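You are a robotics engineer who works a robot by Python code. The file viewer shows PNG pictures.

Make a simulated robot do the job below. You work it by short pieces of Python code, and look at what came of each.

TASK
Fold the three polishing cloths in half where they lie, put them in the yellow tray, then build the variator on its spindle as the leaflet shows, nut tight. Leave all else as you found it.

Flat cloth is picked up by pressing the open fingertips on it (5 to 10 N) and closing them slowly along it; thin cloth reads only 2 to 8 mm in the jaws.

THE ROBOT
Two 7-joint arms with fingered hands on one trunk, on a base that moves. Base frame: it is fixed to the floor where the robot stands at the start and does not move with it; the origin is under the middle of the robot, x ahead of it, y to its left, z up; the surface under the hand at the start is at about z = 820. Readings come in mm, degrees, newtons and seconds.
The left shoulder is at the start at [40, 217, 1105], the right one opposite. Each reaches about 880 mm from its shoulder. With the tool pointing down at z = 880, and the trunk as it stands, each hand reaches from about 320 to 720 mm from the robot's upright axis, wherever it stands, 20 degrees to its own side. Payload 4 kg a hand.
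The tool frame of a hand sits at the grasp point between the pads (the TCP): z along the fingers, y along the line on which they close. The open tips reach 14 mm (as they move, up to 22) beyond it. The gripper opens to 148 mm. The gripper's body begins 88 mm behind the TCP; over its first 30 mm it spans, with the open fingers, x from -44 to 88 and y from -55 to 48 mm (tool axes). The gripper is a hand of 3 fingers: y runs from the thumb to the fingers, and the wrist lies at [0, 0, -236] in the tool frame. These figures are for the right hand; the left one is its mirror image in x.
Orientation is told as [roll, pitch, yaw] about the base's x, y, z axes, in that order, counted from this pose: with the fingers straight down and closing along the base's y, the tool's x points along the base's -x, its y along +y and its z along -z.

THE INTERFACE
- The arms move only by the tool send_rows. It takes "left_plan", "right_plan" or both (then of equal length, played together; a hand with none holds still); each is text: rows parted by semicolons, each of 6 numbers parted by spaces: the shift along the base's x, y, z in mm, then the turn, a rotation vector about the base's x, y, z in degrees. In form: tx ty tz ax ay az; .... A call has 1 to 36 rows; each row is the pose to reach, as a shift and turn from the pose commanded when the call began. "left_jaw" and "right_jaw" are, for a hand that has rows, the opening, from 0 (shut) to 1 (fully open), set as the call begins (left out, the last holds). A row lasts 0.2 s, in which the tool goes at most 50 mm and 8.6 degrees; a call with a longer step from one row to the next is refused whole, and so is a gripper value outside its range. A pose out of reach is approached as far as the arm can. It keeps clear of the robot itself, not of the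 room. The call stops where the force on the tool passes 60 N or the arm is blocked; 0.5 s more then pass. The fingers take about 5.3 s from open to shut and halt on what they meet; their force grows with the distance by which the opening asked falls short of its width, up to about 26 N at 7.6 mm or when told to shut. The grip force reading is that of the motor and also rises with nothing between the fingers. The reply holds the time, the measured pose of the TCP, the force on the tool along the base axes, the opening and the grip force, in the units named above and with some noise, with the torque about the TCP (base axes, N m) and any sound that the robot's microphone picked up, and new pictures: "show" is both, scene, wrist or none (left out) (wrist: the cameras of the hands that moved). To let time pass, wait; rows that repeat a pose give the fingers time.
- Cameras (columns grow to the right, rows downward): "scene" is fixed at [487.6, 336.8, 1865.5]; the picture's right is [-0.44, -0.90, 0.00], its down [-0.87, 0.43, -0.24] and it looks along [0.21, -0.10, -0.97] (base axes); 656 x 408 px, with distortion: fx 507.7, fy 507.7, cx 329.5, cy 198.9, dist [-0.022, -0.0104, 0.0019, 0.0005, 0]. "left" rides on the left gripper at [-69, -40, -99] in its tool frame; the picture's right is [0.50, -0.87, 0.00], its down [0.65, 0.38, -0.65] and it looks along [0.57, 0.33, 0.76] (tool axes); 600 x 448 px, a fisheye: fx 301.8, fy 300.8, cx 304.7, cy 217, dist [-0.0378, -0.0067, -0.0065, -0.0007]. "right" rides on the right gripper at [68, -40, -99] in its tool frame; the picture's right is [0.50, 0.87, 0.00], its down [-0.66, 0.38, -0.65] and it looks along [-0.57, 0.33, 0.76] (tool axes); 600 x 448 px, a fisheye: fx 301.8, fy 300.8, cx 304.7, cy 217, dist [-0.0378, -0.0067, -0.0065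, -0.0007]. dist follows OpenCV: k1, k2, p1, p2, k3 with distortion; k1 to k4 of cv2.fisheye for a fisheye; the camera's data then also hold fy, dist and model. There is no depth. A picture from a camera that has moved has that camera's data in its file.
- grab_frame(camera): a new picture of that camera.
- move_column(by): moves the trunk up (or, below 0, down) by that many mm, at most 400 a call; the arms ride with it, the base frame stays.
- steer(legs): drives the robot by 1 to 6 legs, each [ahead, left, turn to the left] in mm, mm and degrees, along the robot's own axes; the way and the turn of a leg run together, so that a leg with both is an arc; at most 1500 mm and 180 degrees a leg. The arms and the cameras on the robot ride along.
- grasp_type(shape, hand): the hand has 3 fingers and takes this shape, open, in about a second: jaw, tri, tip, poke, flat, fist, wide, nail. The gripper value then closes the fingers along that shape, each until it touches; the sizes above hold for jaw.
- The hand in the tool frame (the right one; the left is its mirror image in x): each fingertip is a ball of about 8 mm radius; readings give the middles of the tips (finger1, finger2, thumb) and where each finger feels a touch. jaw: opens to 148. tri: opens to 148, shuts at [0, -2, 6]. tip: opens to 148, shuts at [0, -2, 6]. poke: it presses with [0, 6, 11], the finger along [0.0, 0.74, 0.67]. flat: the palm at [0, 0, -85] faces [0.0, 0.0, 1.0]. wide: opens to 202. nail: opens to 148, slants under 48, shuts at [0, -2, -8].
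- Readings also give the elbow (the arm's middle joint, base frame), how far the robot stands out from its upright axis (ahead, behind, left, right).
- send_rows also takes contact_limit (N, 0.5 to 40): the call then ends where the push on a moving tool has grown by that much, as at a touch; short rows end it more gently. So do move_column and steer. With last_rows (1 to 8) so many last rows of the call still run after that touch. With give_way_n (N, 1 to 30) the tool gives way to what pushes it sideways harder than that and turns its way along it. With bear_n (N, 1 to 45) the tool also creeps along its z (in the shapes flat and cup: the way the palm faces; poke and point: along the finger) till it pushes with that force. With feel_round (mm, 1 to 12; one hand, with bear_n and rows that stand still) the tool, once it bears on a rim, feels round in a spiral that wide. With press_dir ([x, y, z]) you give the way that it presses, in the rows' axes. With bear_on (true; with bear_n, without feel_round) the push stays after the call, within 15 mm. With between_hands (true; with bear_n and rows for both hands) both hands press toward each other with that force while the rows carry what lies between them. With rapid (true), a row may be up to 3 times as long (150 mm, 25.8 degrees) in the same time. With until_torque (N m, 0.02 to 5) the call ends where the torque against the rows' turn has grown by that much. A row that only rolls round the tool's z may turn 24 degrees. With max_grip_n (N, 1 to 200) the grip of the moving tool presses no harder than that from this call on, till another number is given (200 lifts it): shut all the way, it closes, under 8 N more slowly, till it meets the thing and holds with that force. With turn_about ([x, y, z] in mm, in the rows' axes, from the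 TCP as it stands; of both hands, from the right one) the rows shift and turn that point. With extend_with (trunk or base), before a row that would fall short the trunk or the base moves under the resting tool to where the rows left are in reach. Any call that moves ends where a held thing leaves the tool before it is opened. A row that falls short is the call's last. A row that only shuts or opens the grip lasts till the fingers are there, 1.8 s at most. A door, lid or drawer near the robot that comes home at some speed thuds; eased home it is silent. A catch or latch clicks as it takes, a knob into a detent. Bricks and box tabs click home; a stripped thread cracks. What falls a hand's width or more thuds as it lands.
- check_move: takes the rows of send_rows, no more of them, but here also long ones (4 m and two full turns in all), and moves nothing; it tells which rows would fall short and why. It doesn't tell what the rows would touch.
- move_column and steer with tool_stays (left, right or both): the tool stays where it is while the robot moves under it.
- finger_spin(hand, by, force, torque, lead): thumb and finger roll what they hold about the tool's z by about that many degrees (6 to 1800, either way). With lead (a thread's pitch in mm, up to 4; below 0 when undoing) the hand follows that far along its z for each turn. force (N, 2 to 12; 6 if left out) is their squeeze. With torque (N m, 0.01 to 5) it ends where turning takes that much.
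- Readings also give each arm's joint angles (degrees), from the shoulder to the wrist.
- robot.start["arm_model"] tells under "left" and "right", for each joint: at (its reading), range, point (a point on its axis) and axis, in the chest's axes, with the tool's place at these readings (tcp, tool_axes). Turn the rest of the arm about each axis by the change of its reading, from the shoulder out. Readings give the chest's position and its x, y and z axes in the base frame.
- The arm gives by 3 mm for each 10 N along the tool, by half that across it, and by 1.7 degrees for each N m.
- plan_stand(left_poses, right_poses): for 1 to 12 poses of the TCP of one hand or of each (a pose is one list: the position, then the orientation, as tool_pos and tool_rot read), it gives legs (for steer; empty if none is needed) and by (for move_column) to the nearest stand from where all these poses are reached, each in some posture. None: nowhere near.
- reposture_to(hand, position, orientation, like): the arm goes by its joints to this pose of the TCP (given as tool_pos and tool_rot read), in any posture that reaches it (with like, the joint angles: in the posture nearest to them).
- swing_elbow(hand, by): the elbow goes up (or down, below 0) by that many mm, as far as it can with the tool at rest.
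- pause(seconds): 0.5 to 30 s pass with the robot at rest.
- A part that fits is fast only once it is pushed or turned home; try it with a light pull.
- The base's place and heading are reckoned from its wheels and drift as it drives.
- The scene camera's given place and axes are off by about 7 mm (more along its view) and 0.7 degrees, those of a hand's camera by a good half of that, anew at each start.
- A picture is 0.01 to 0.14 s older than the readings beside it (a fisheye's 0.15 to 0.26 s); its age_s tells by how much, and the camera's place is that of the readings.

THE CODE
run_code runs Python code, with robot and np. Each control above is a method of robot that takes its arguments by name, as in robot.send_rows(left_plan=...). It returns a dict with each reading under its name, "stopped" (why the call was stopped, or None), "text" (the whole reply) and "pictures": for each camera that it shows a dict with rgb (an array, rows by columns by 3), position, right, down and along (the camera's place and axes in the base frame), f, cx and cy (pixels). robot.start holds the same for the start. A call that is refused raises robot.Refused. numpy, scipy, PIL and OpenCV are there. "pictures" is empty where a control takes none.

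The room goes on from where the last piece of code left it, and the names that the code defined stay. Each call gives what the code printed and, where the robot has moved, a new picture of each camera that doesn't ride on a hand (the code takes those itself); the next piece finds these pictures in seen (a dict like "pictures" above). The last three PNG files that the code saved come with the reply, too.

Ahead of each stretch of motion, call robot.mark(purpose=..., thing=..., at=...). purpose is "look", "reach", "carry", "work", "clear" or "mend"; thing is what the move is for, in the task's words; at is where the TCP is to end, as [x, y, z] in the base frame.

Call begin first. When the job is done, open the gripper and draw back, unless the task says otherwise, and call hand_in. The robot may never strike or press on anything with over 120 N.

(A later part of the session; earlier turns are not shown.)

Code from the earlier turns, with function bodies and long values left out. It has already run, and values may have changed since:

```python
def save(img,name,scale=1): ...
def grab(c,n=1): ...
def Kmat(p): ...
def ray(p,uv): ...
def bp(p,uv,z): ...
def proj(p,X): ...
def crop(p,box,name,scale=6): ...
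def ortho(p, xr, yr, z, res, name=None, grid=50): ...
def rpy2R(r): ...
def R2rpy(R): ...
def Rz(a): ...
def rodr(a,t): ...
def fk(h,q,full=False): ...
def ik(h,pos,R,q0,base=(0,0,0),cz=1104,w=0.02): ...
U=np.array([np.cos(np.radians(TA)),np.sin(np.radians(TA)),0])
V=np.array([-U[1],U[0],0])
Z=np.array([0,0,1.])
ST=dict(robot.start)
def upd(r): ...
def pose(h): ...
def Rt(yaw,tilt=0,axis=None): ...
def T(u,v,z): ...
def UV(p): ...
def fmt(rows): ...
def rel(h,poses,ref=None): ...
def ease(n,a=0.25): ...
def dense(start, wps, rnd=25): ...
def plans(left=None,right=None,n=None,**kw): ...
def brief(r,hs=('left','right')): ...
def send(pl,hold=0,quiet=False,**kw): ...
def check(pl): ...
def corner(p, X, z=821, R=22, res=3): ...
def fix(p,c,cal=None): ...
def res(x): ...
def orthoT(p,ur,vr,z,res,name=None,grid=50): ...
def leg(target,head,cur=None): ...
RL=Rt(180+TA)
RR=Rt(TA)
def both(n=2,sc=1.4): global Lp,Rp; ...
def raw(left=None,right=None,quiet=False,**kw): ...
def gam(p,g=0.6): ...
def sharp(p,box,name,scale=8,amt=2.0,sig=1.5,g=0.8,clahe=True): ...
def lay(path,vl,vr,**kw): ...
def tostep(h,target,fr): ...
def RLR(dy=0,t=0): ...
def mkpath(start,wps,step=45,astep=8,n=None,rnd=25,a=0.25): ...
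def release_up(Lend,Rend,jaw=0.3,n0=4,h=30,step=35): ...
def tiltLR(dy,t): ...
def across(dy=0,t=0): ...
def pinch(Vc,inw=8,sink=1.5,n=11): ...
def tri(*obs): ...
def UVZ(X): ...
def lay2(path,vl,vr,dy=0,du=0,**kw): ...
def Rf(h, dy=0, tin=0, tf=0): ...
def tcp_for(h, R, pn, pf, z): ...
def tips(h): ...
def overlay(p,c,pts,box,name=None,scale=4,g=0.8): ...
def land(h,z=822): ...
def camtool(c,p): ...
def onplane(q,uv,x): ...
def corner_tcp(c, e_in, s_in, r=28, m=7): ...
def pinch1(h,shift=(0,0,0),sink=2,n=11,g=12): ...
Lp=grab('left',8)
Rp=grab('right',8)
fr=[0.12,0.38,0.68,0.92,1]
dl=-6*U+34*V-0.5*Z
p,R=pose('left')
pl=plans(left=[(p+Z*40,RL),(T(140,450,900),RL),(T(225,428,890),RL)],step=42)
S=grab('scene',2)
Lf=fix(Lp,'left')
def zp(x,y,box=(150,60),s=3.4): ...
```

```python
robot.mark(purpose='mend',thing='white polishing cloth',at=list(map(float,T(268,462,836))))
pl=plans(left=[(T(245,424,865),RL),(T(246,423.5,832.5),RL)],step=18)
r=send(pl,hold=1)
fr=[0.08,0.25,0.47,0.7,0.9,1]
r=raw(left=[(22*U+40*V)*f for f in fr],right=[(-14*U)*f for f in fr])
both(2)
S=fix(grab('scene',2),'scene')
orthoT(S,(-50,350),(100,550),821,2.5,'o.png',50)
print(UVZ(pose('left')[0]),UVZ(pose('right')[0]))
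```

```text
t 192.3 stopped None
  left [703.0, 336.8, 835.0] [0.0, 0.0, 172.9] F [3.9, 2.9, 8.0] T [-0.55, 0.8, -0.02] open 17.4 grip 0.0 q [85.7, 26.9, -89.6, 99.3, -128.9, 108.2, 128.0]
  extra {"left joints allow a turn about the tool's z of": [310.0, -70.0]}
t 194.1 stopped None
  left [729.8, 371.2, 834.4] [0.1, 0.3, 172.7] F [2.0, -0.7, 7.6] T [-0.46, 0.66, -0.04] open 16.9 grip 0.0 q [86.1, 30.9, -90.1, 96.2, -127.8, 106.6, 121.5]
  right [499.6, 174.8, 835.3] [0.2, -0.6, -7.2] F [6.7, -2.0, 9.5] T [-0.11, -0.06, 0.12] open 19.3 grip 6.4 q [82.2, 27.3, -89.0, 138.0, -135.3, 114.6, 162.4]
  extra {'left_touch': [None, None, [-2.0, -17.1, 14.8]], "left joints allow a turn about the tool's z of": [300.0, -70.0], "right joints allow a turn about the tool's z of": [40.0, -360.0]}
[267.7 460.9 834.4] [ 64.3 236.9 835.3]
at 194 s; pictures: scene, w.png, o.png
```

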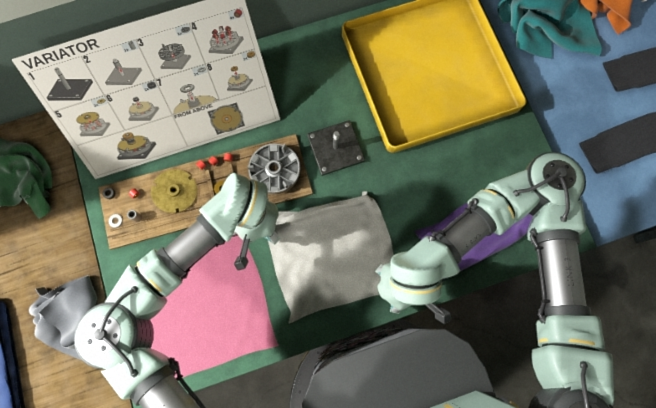

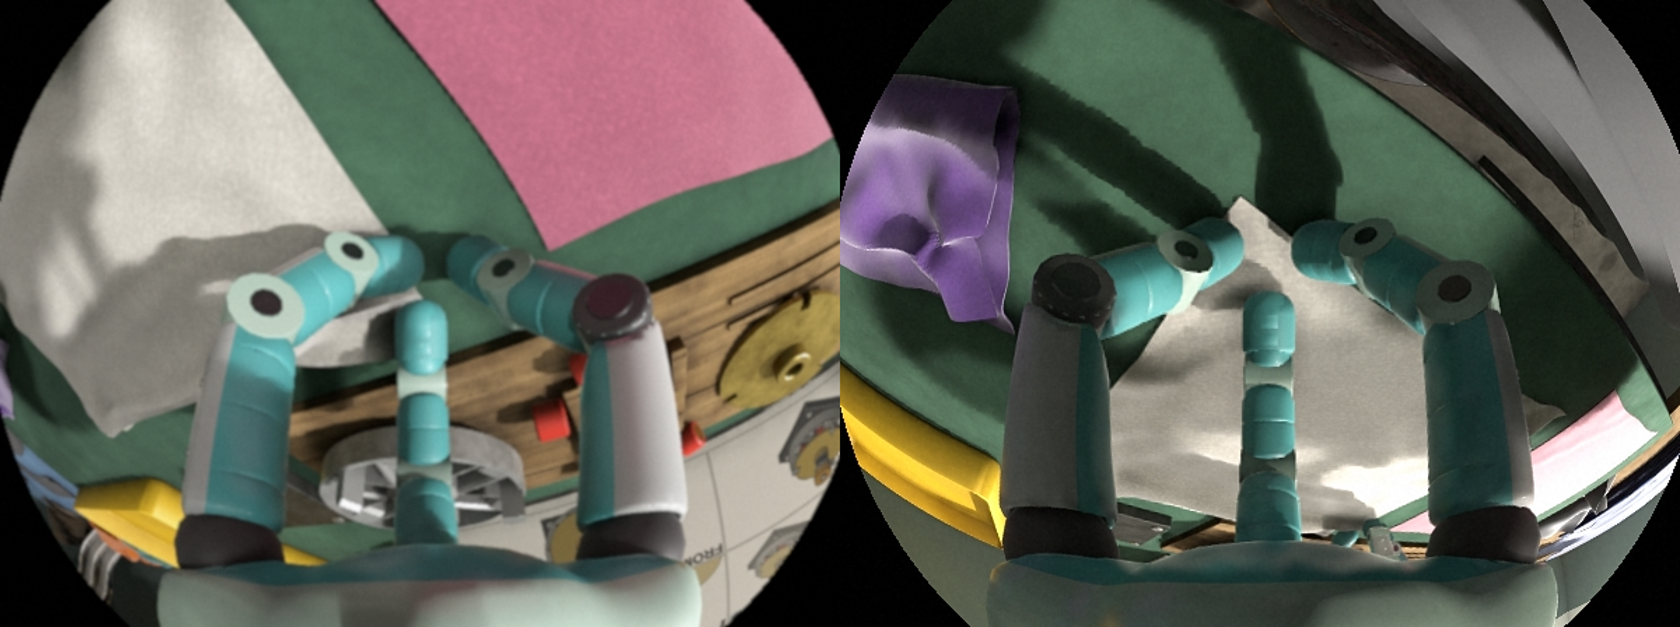

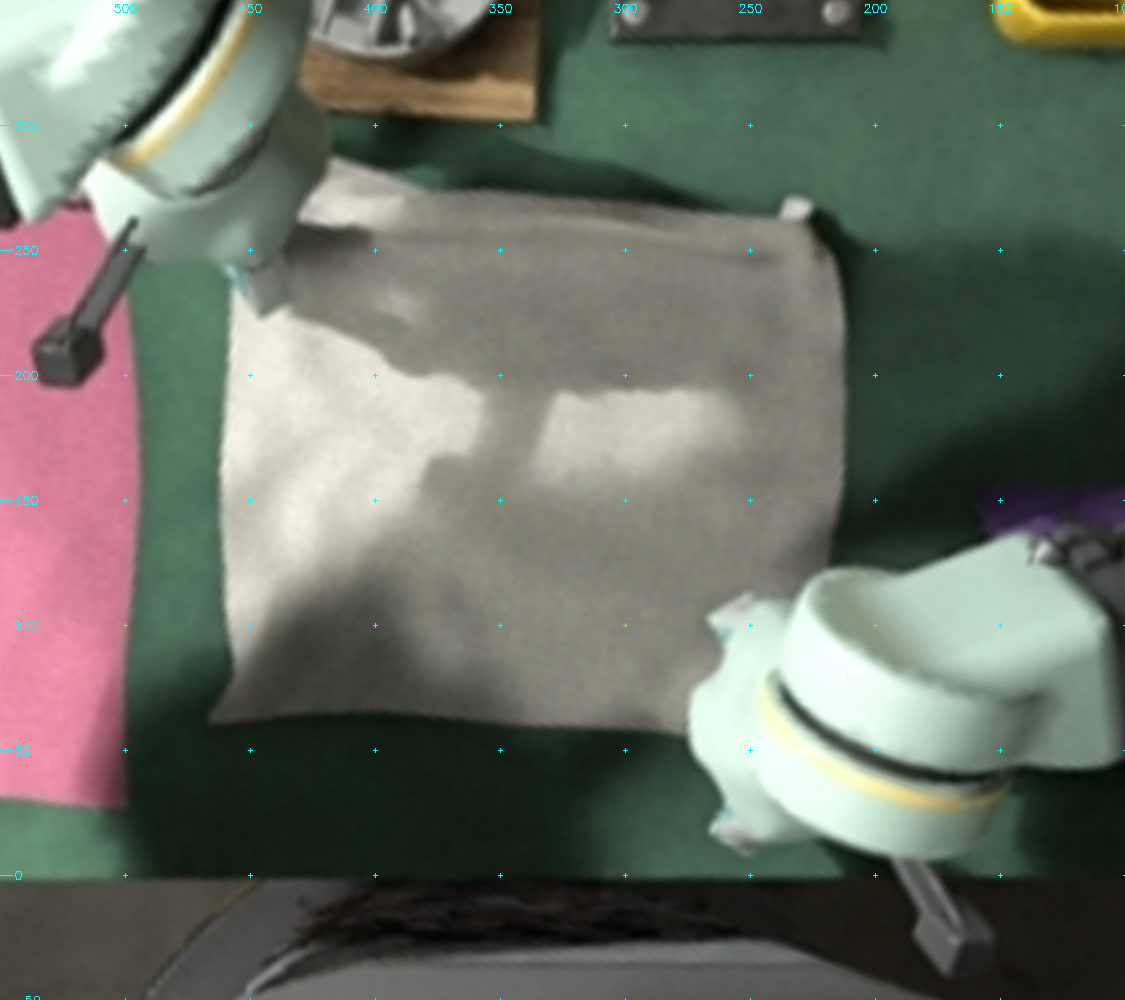

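```python
both(8)
sharp(Lp,(0,150,340,340),'a.png',4.5,1.5)
sharp(Rp,(180,300,440,400),'b.png',6,1.5)
S=fix(grab('scene',10),'scene')
sharp(S,(255,175,405,330),'o.png',8,1.5)
```

```text
at 194 s; pictures: a.png, b.png, o.png
```

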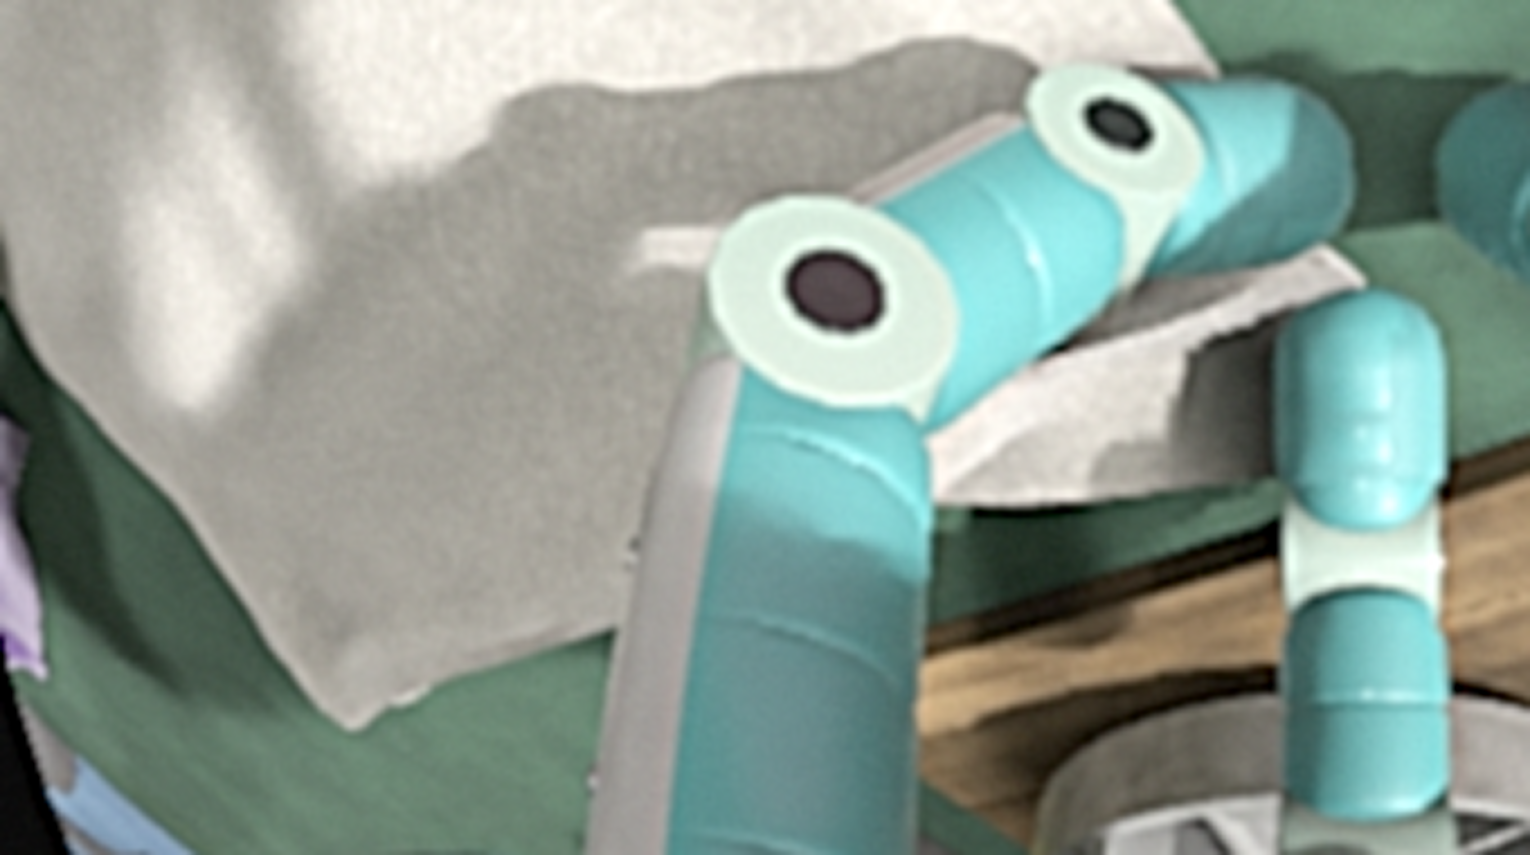

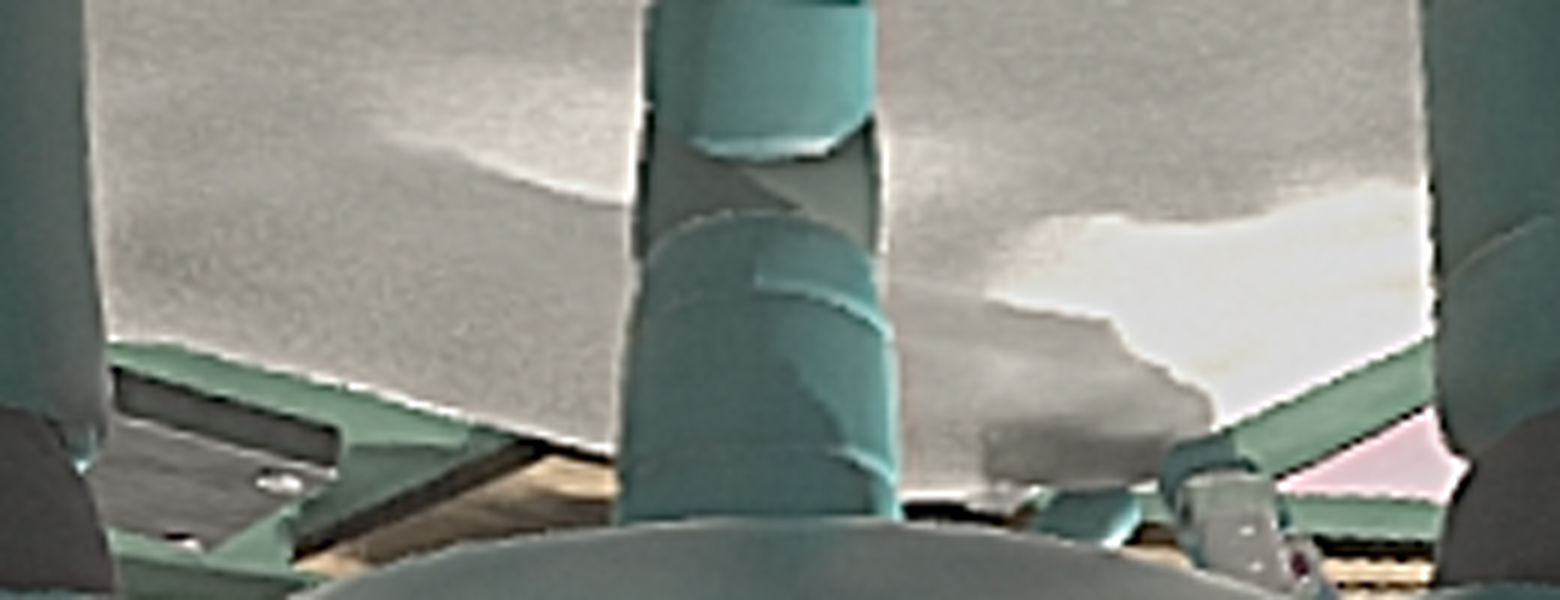

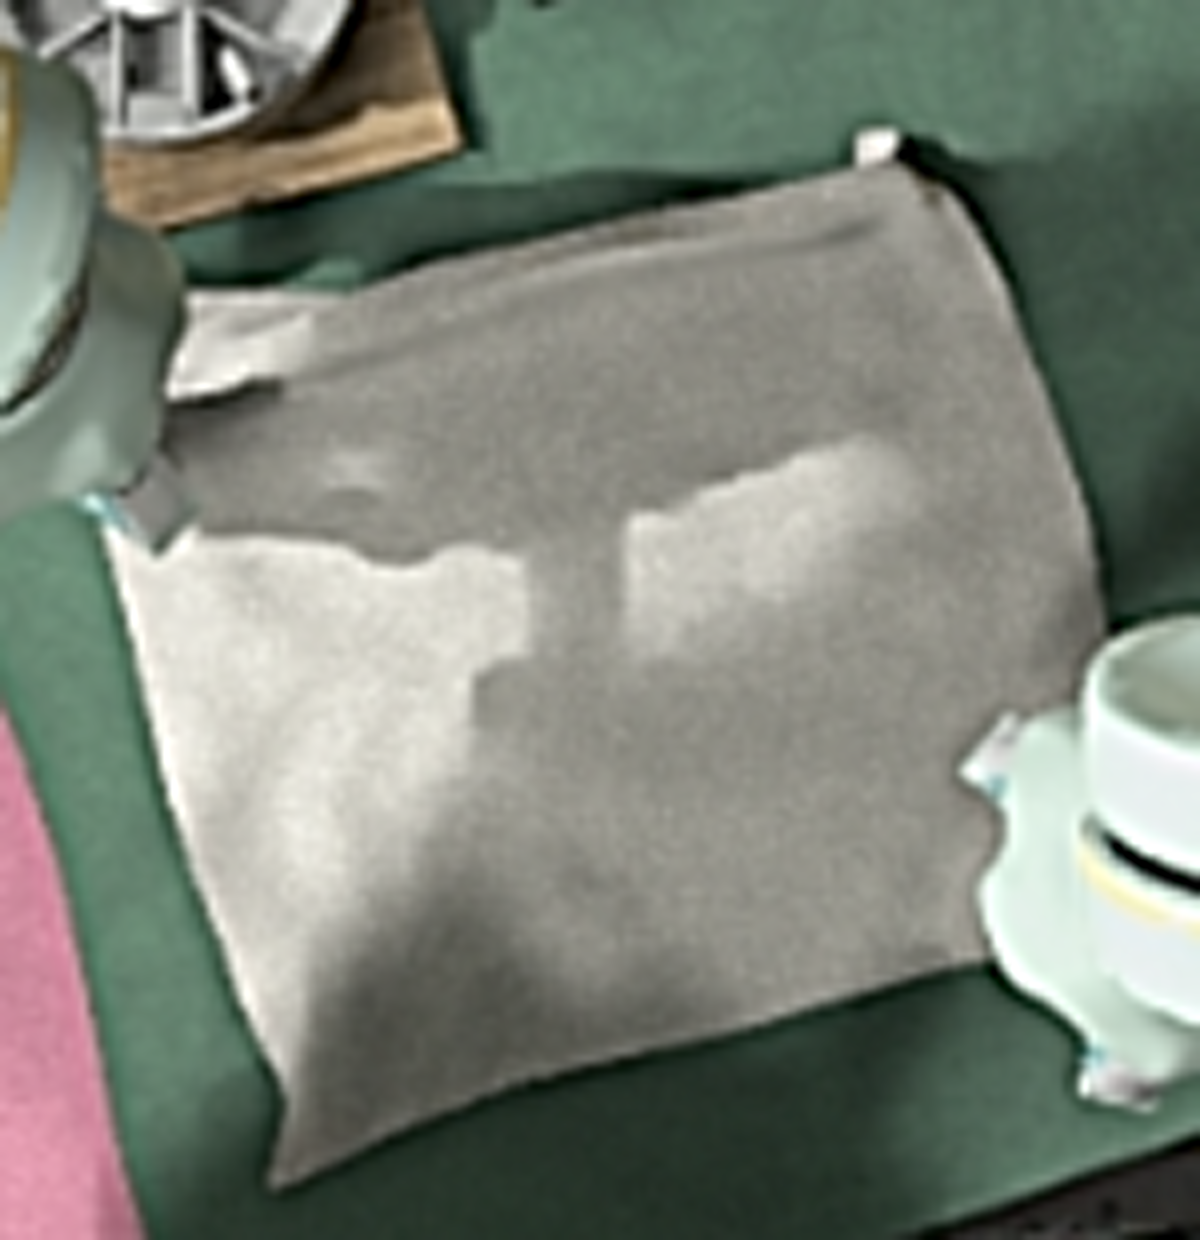

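```python
robot.mark(purpose='mend',thing='white polishing cloth',at=list(map(float,T(250,235,885))))
p,R=pose('right')
pl=plans(right=[(p+Z*40,RR),(T(150,235,900),RR),(T(250,235,888),RR)],step=42)
r=send(pl,right_jaw=0.27)
both(4)
sharp(Rp,(150,60,470,380),'a.png',3.4,1.0)
Rf_=fix(Rp,'right')
orthoT(Rf_,(160,330),(170,400),825,4,'b.png',20)
```

```text
t 196.6 stopped None
  right [679.6, 149.0, 885.3] [-0.2, 0.8, -7.2] F [-0.8, 0.0, 0.4] T [0.02, -0.14, 0.01] open 40.0 grip 0.0 q [92.0, 25.2, -89.5, 98.0, -123.9, 111.6, 126.4]
  extra {"right joints allow a turn about the tool's z of": [70.0, -300.0]}
at 197 s; pictures: scene, w.png, a.png, b.png
```

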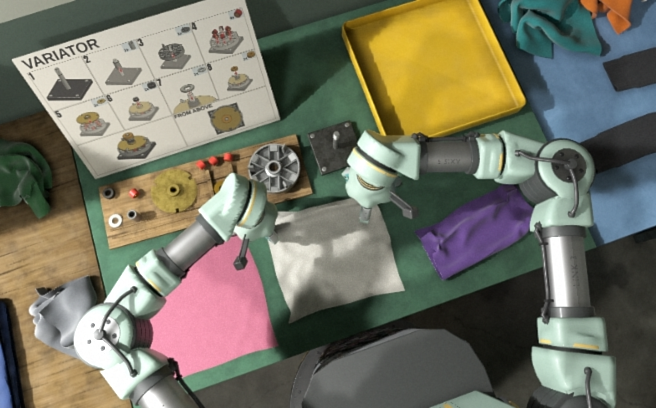

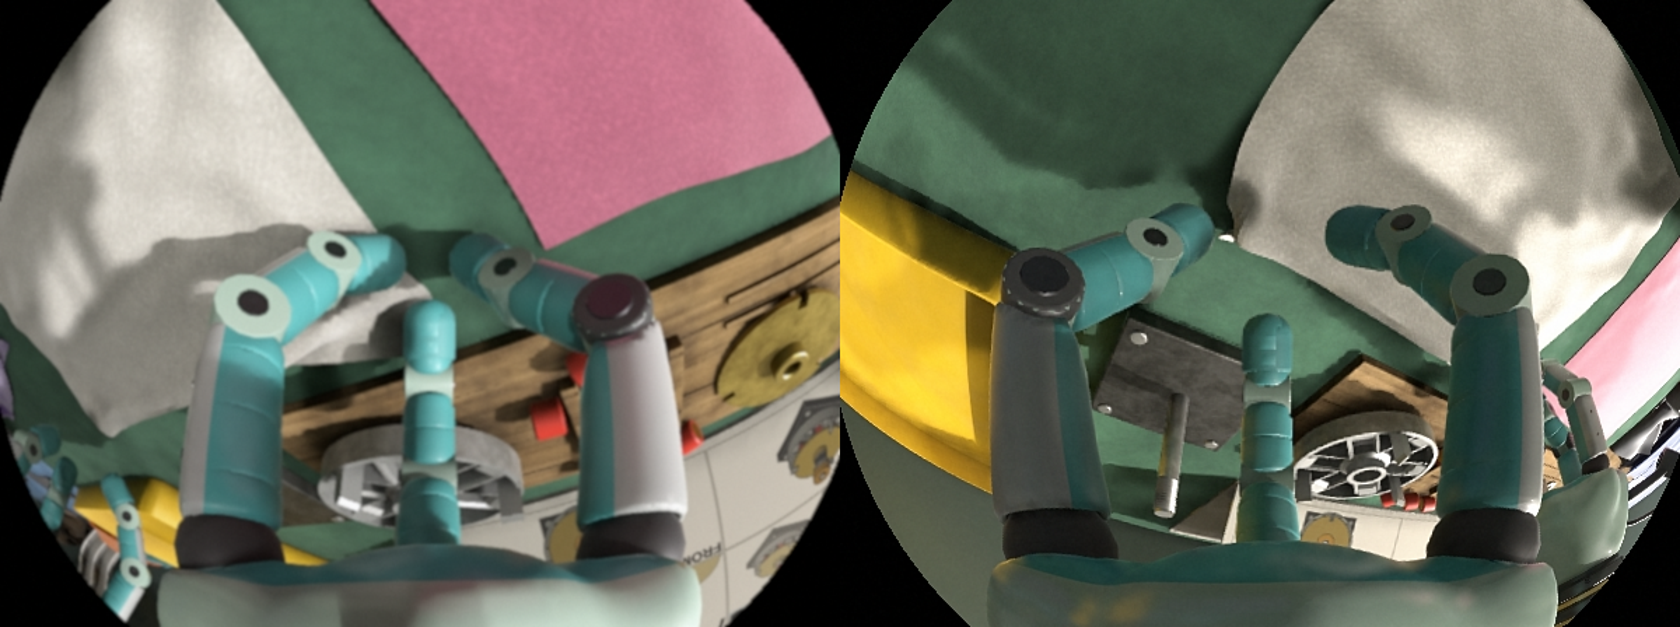

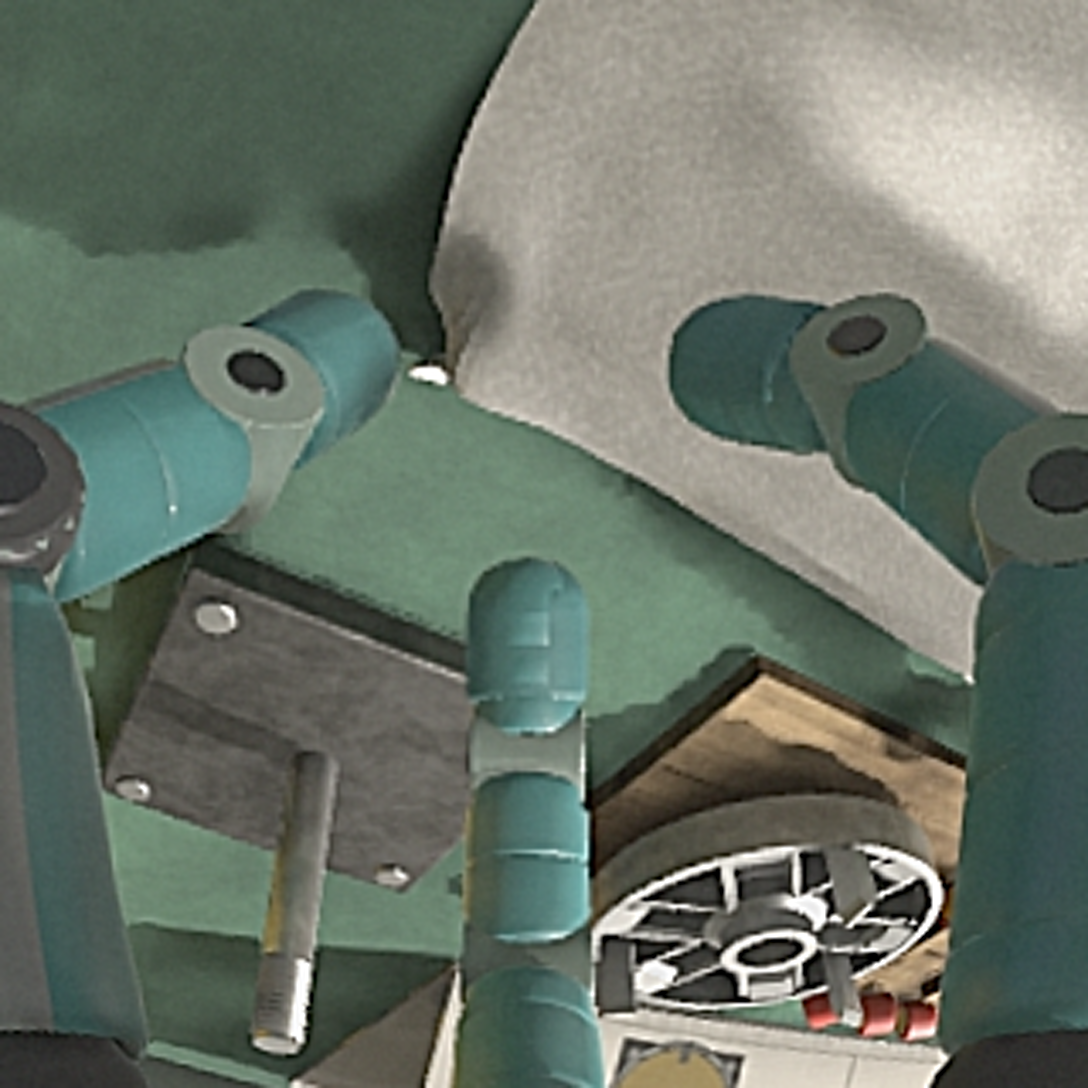

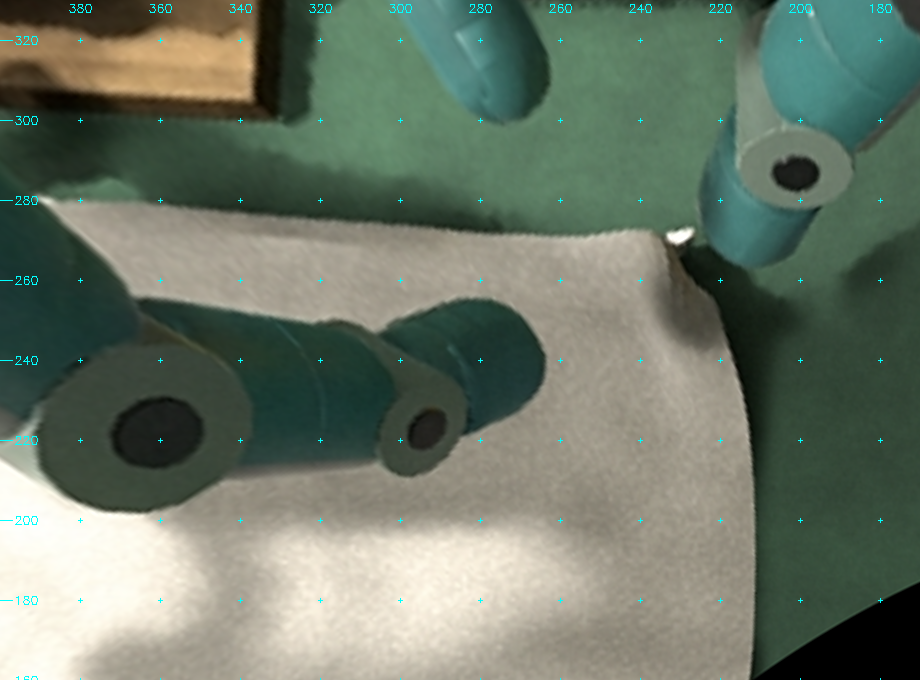

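```python
Lf=fix(Lp,'left')
X,e=tri((Rf_,zp(428,374)),(S,(255+878/8-.5,175+146/8-.5))); print(UVZ(X),e)
print([UVZ(bp(Rf_,zp(428,374),z)) for z in (821,825,830)],[UVZ(bp(S,(255+878/8-.5,175+146/8-.5),z)) for z in (821,825,830)])
print([UVZ(bp(Lf,(412/4.5,150+697/4.5),z)) for z in (821,825,830)])
X,e=tri((Rf_,zp(460,395)),(Lf,(352/4.5,150+728/4.5))); print('roll top',UVZ(X),e)
print(ST['right_fingertips'])
```

```text
[266.6 230.7 829.5] [2.578864074645655, 2.5788640746457463]
[array([273.7, 231. , 821. ]), array([271.4, 230.1, 825. ]), array([268.5, 229. , 830. ])] [array([266.5, 231.2, 821. ]), array([265.6, 231.8, 825. ]), array([264.5, 232.6, 830. ])]
[array([274.4, 221. , 821. ]), array([271.6, 231. , 825. ]), array([268.1, 243.6, 830. ])]
roll top [261.8 232.9 841.4] [0.9777921860129207, 0.9777921860130975]
[[24.1, 14.2, 6.2], [-25.4, 14.8, 6.4], [0.0, -28.2, 6.7]]
at 197 s; pictures: none, as the robot has not moved
```

```python
robot.mark(purpose='mend',thing='white polishing cloth',at=list(map(float,T(292,240,845))))
Rq=Rf('right',0,-20,0)
th=np.array(ST['right_fingertips'][2])
def tcp_for(tip,R,loc): return np.array(tip)-R@np.array(loc)
print([UVZ(tcp_for(T(271,229,826),Rq,th)+Rq@np.array(t)) for t in ST['right_fingertips']])
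pl=plans(right=[(tcp_for(T(282,221,858),Rq,th),Rq),(tcp_for(T(277,224,838),Rq,th),Rq),(tcp_for(T(270.5,229.5,826.5),Rq,th),Rq)],step=14,rnd=6)
r=send(pl,hold=1)
print([UVZ(t) for t in tips('right')])
both(2)
sharp(Rp,(150,60,470,380),'a.png',3.4,1.0)
```

```text
[array([246.9, 268.7, 841. ]), array([296.4, 269.3, 841. ]), array([271., 229., 826.])]
t 198.8 stopped None
  right [707.4, 163.7, 843.9] [20.0, -0.3, -7.4] F [1.7, -2.3, 4.8] T [-0.09, 0.08, 0.08] open 40.2 grip 0.0 q [77.5, 31.5, -77.6, 95.5, -119.5, 94.2, 123.7]
  extra {'right_touch': [None, None, [0.9, -29.3, 14.8]], "right joints allow a turn about the tool's z of": [70.0, -300.0]}
[array([247.8, 267.8, 842.8]), array([297.3, 268.3, 843.1]), array([271.9, 228.1, 828. ])]
at 199 s; pictures: scene, w.png, a.png
```

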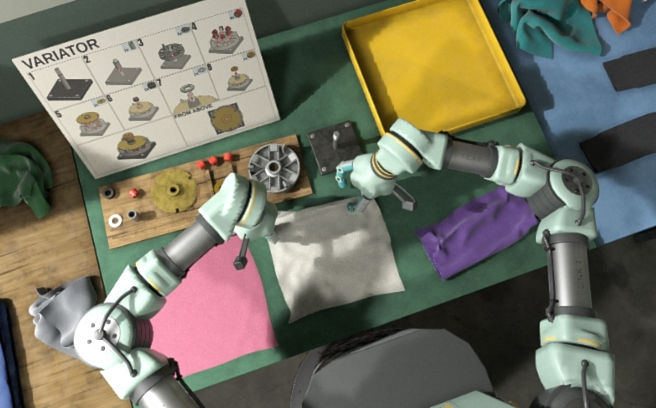

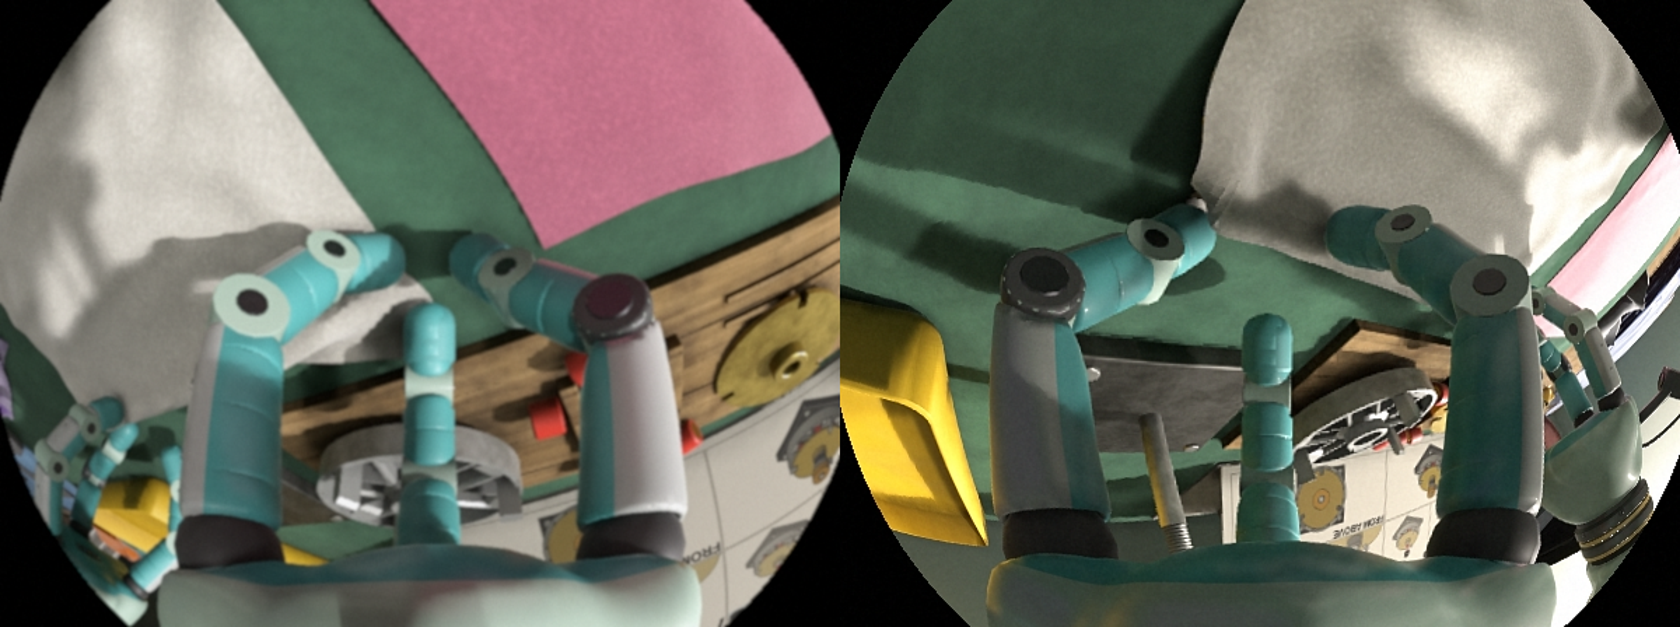

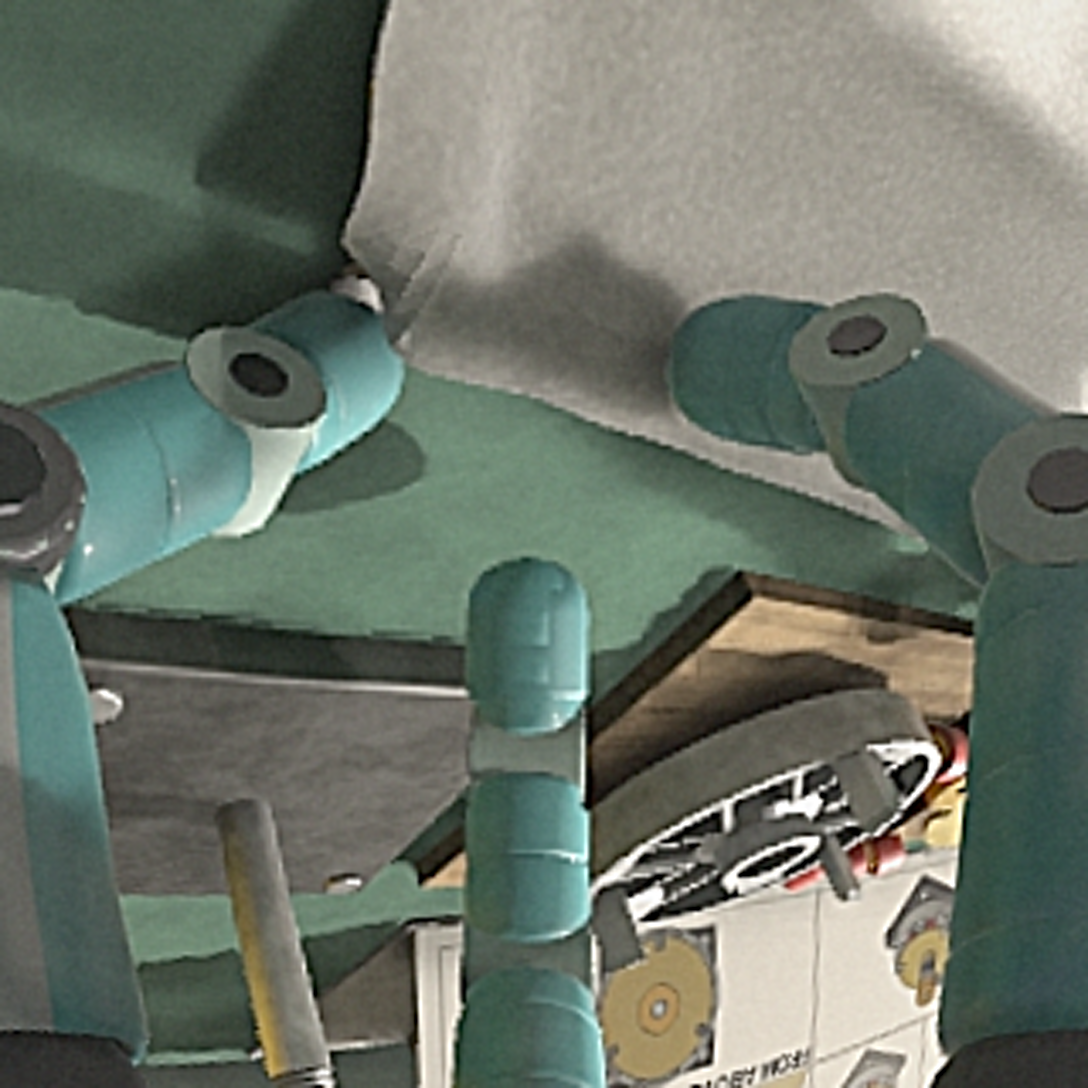

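```python
both(8)
sharp(Rp,(215,105,315,195),'a.png',11,1.5)
Rf_=fix(Rp,'right')
for q in [(360,290),(345,240),(405,350),(350,268)]:
    print(q,[UVZ(bp(Rf_,zp(*q),z)) for z in (822,828,835,841)])
print(proj(Rf_,tips('right')))
```

```text
(360, 290) [array([263. , 230.5, 822. ]), array([259.4, 227.6, 828. ]), array([255.2, 224.1, 835. ]), array([251.6, 221.2, 841. ])]
(345, 240) [array([256.8, 225.4, 822. ]), array([253.5, 222.8, 828. ]), array([249.7, 219.7, 835. ]), array([246.5, 217. , 841. ])]
(405, 350) [array([270.2, 240.7, 822. ]), array([266.2, 237.2, 828. ]), array([261.5, 233. , 835. ]), array([257.4, 229.5, 841. ])]
(350, 268) [array([260.4, 227.9, 822. ]), array([256.9, 225.1, 828. ]), array([252.9, 221.8, 835. ]), array([249.4, 219. , 841. ])]
[[360.68047684 170.22171464]
 [302.3524284  241.84630633]
 [244.26101161 168.3849141 ]]
at 199 s; pictures: w.png, a.png
```

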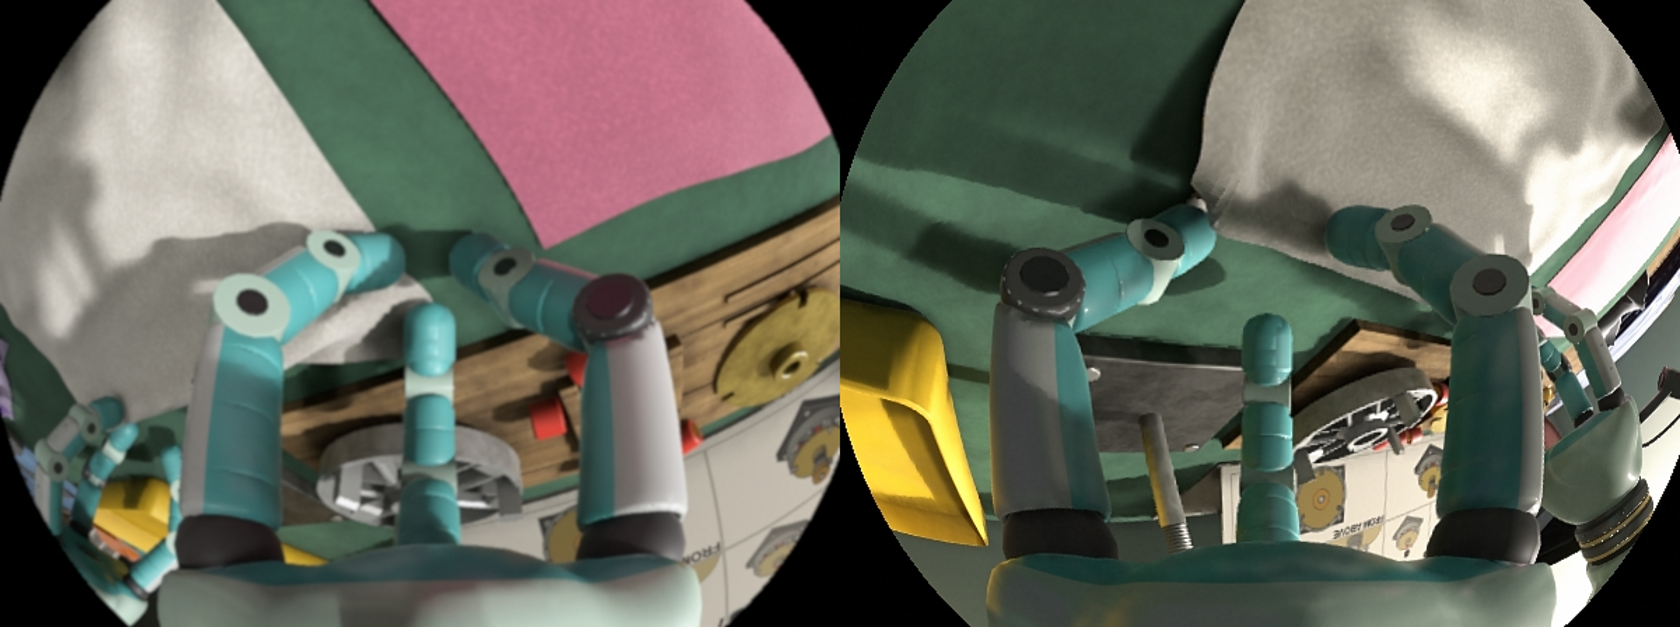

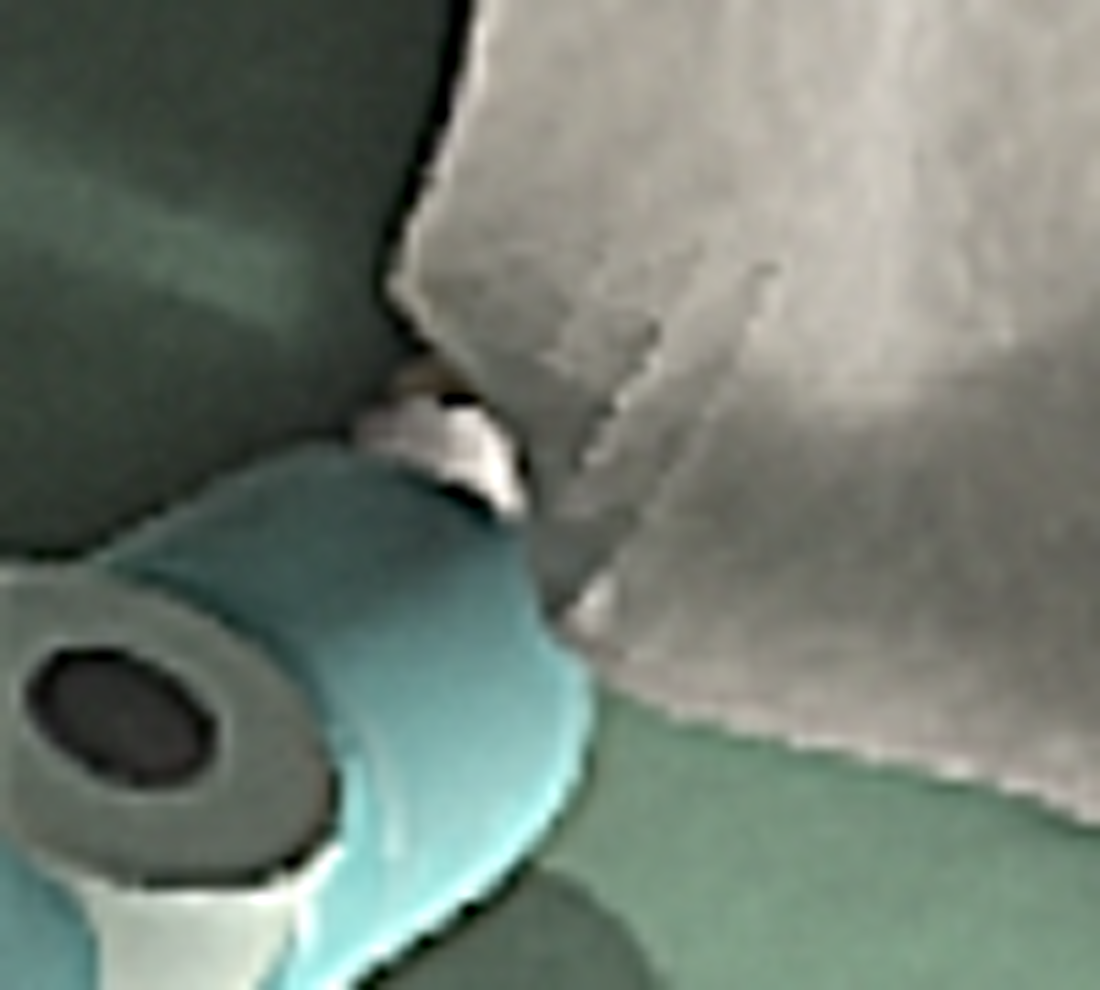

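```python
fr=[0.0,0.15,0.45,0.8,1]
r=raw(right=[(16*U-12*V)*f-1.5*Z for f in fr])
print([UVZ(t) for t in tips('right')])
both(3)
sharp(Rp,(150,60,470,380),'a.png',3.4,1.0)
```

```text
t 200.3 stopped None
  right [720.0, 153.4, 842.3] [20.2, 0.0, -7.4] F [-1.6, 2.7, 5.7] T [-0.09, 0.09, -0.05] open 39.1 grip 0.0 q [77.8, 31.4, -77.7, 91.6, -118.1, 94.1, 119.8]
  extra {'right_touch': [None, None, [0.2, -26.0, 14.2]], "right joints allow a turn about the tool's z of": [80.0, -290.0]}
[array([261.6, 259.2, 841.4]), array([311.1, 259.7, 841.4]), array([286. , 221.4, 829.3])]
at 200 s; pictures: scene, w.png, a.png
```

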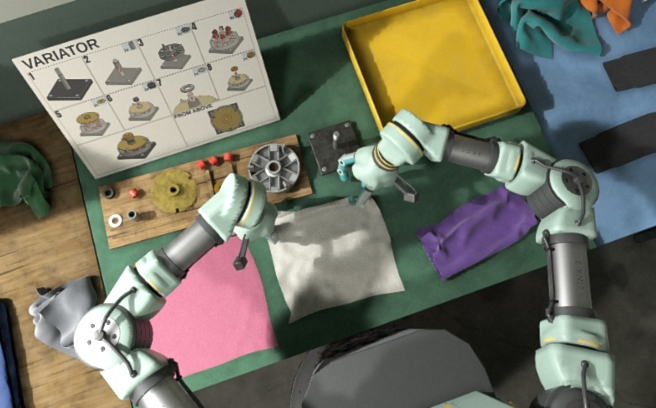

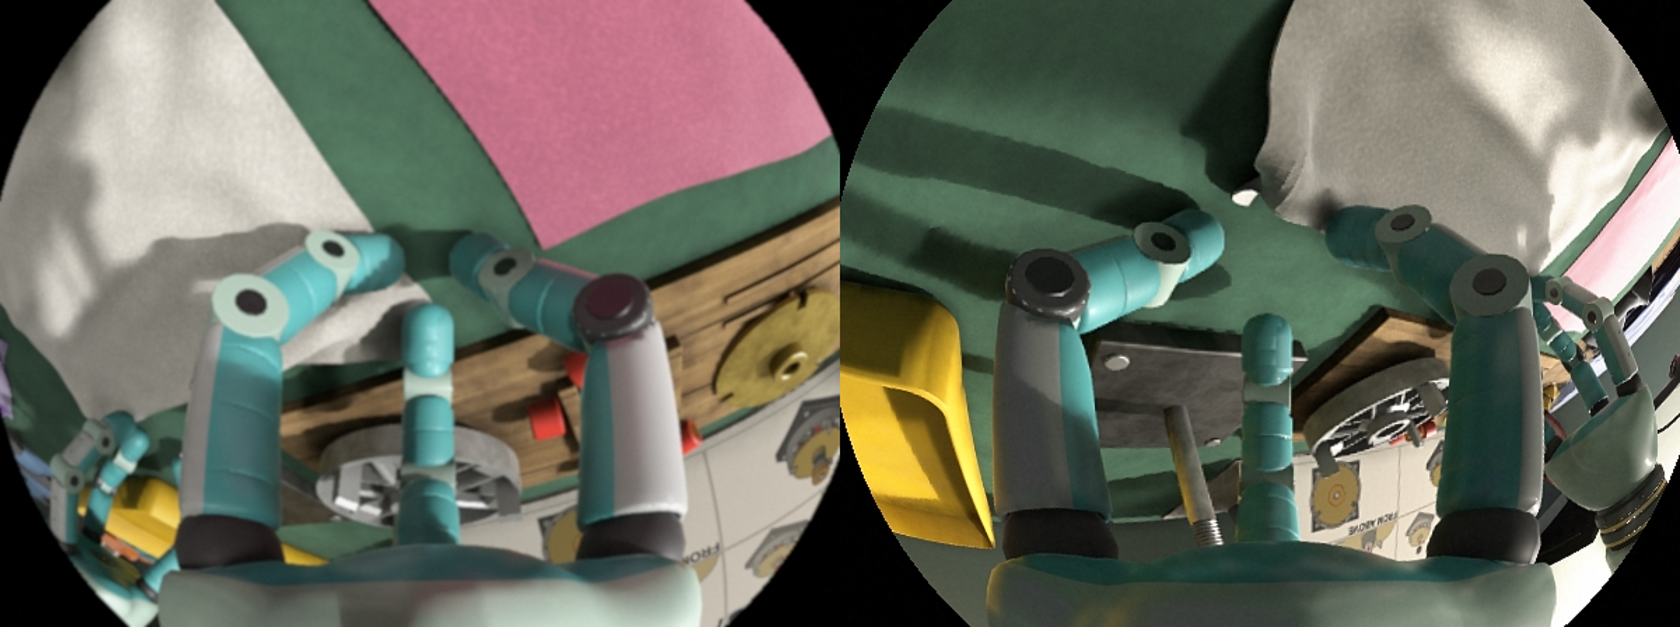

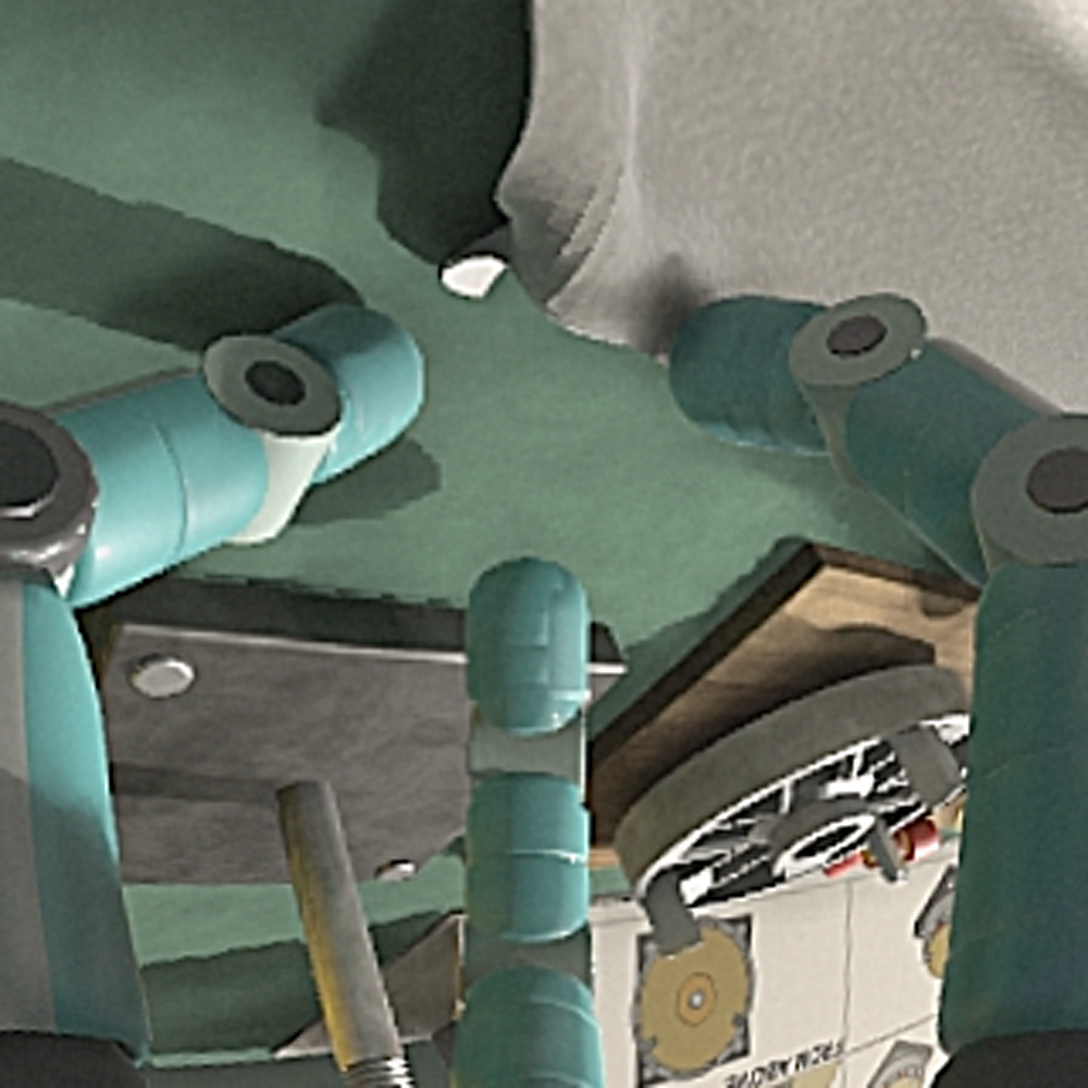

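```python
Rf_=fix(Rp,'right')
for q in [(475,277),(442,277),(485,297),(500,245)]:
    print(q,[UVZ(bp(Rf_,zp(*q),z)) for z in (821,824,828)])
tab=bp(Rf_,zp(488,262),823)
print(UVZ(tab))
th=np.array([0,-28.2,6.7])
t0=tab*1; t0[2]=825.5
pl=plans(right=[(pose('right')[0]+Z*14,Rq),(tcp_for(t0+Z*18+U*3-V*1,Rq,th),Rq),(tcp_for(t0,Rq,th),Rq)],step=13,rnd=6)
r=send(pl,hold=1)
print([UVZ(t) for t in tips('right')])
both(2)
sharp(Rp,(150,60,470,380),'a.png',3.4,1.0)
```

```text
(475, 277) [array([270.1, 235.2, 821. ]), array([268.5, 233.3, 824. ]), array([266.4, 230.8, 828. ])]
(442, 277) [array([271.5, 231. , 821. ]), array([269.8, 229.3, 824. ]), array([267.7, 226.9, 828. ])]
(485, 297) [array([272.5, 238.1, 821. ]), array([270.8, 236.2, 824. ]), array([268.6, 233.5, 828. ])]
(500, 245) [array([264.6, 235.8, 821. ]), array([263.2, 233.9, 824. ]), array([261.3, 231.3, 828. ])]
[266.5 234.4 823. ]
t 201.8 stopped None
  right [704.5, 166.6, 844.0] [19.9, -0.3, -7.5] F [1.6, -3.7, 9.2] T [-0.38, 0.1, 0.09] open 39.8 grip 0.2 q [77.4, 31.4, -77.6, 96.3, -119.9, 94.3, 124.7]
  extra {"right joints allow a turn about the tool's z of": [70.0, -300.0]}
[array([244.6, 270.3, 842.9]), array([294.1, 270.8, 843.2]), array([268.5, 231.6, 829. ])]
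at 202 s; pictures: scene, w.png, a.png
```

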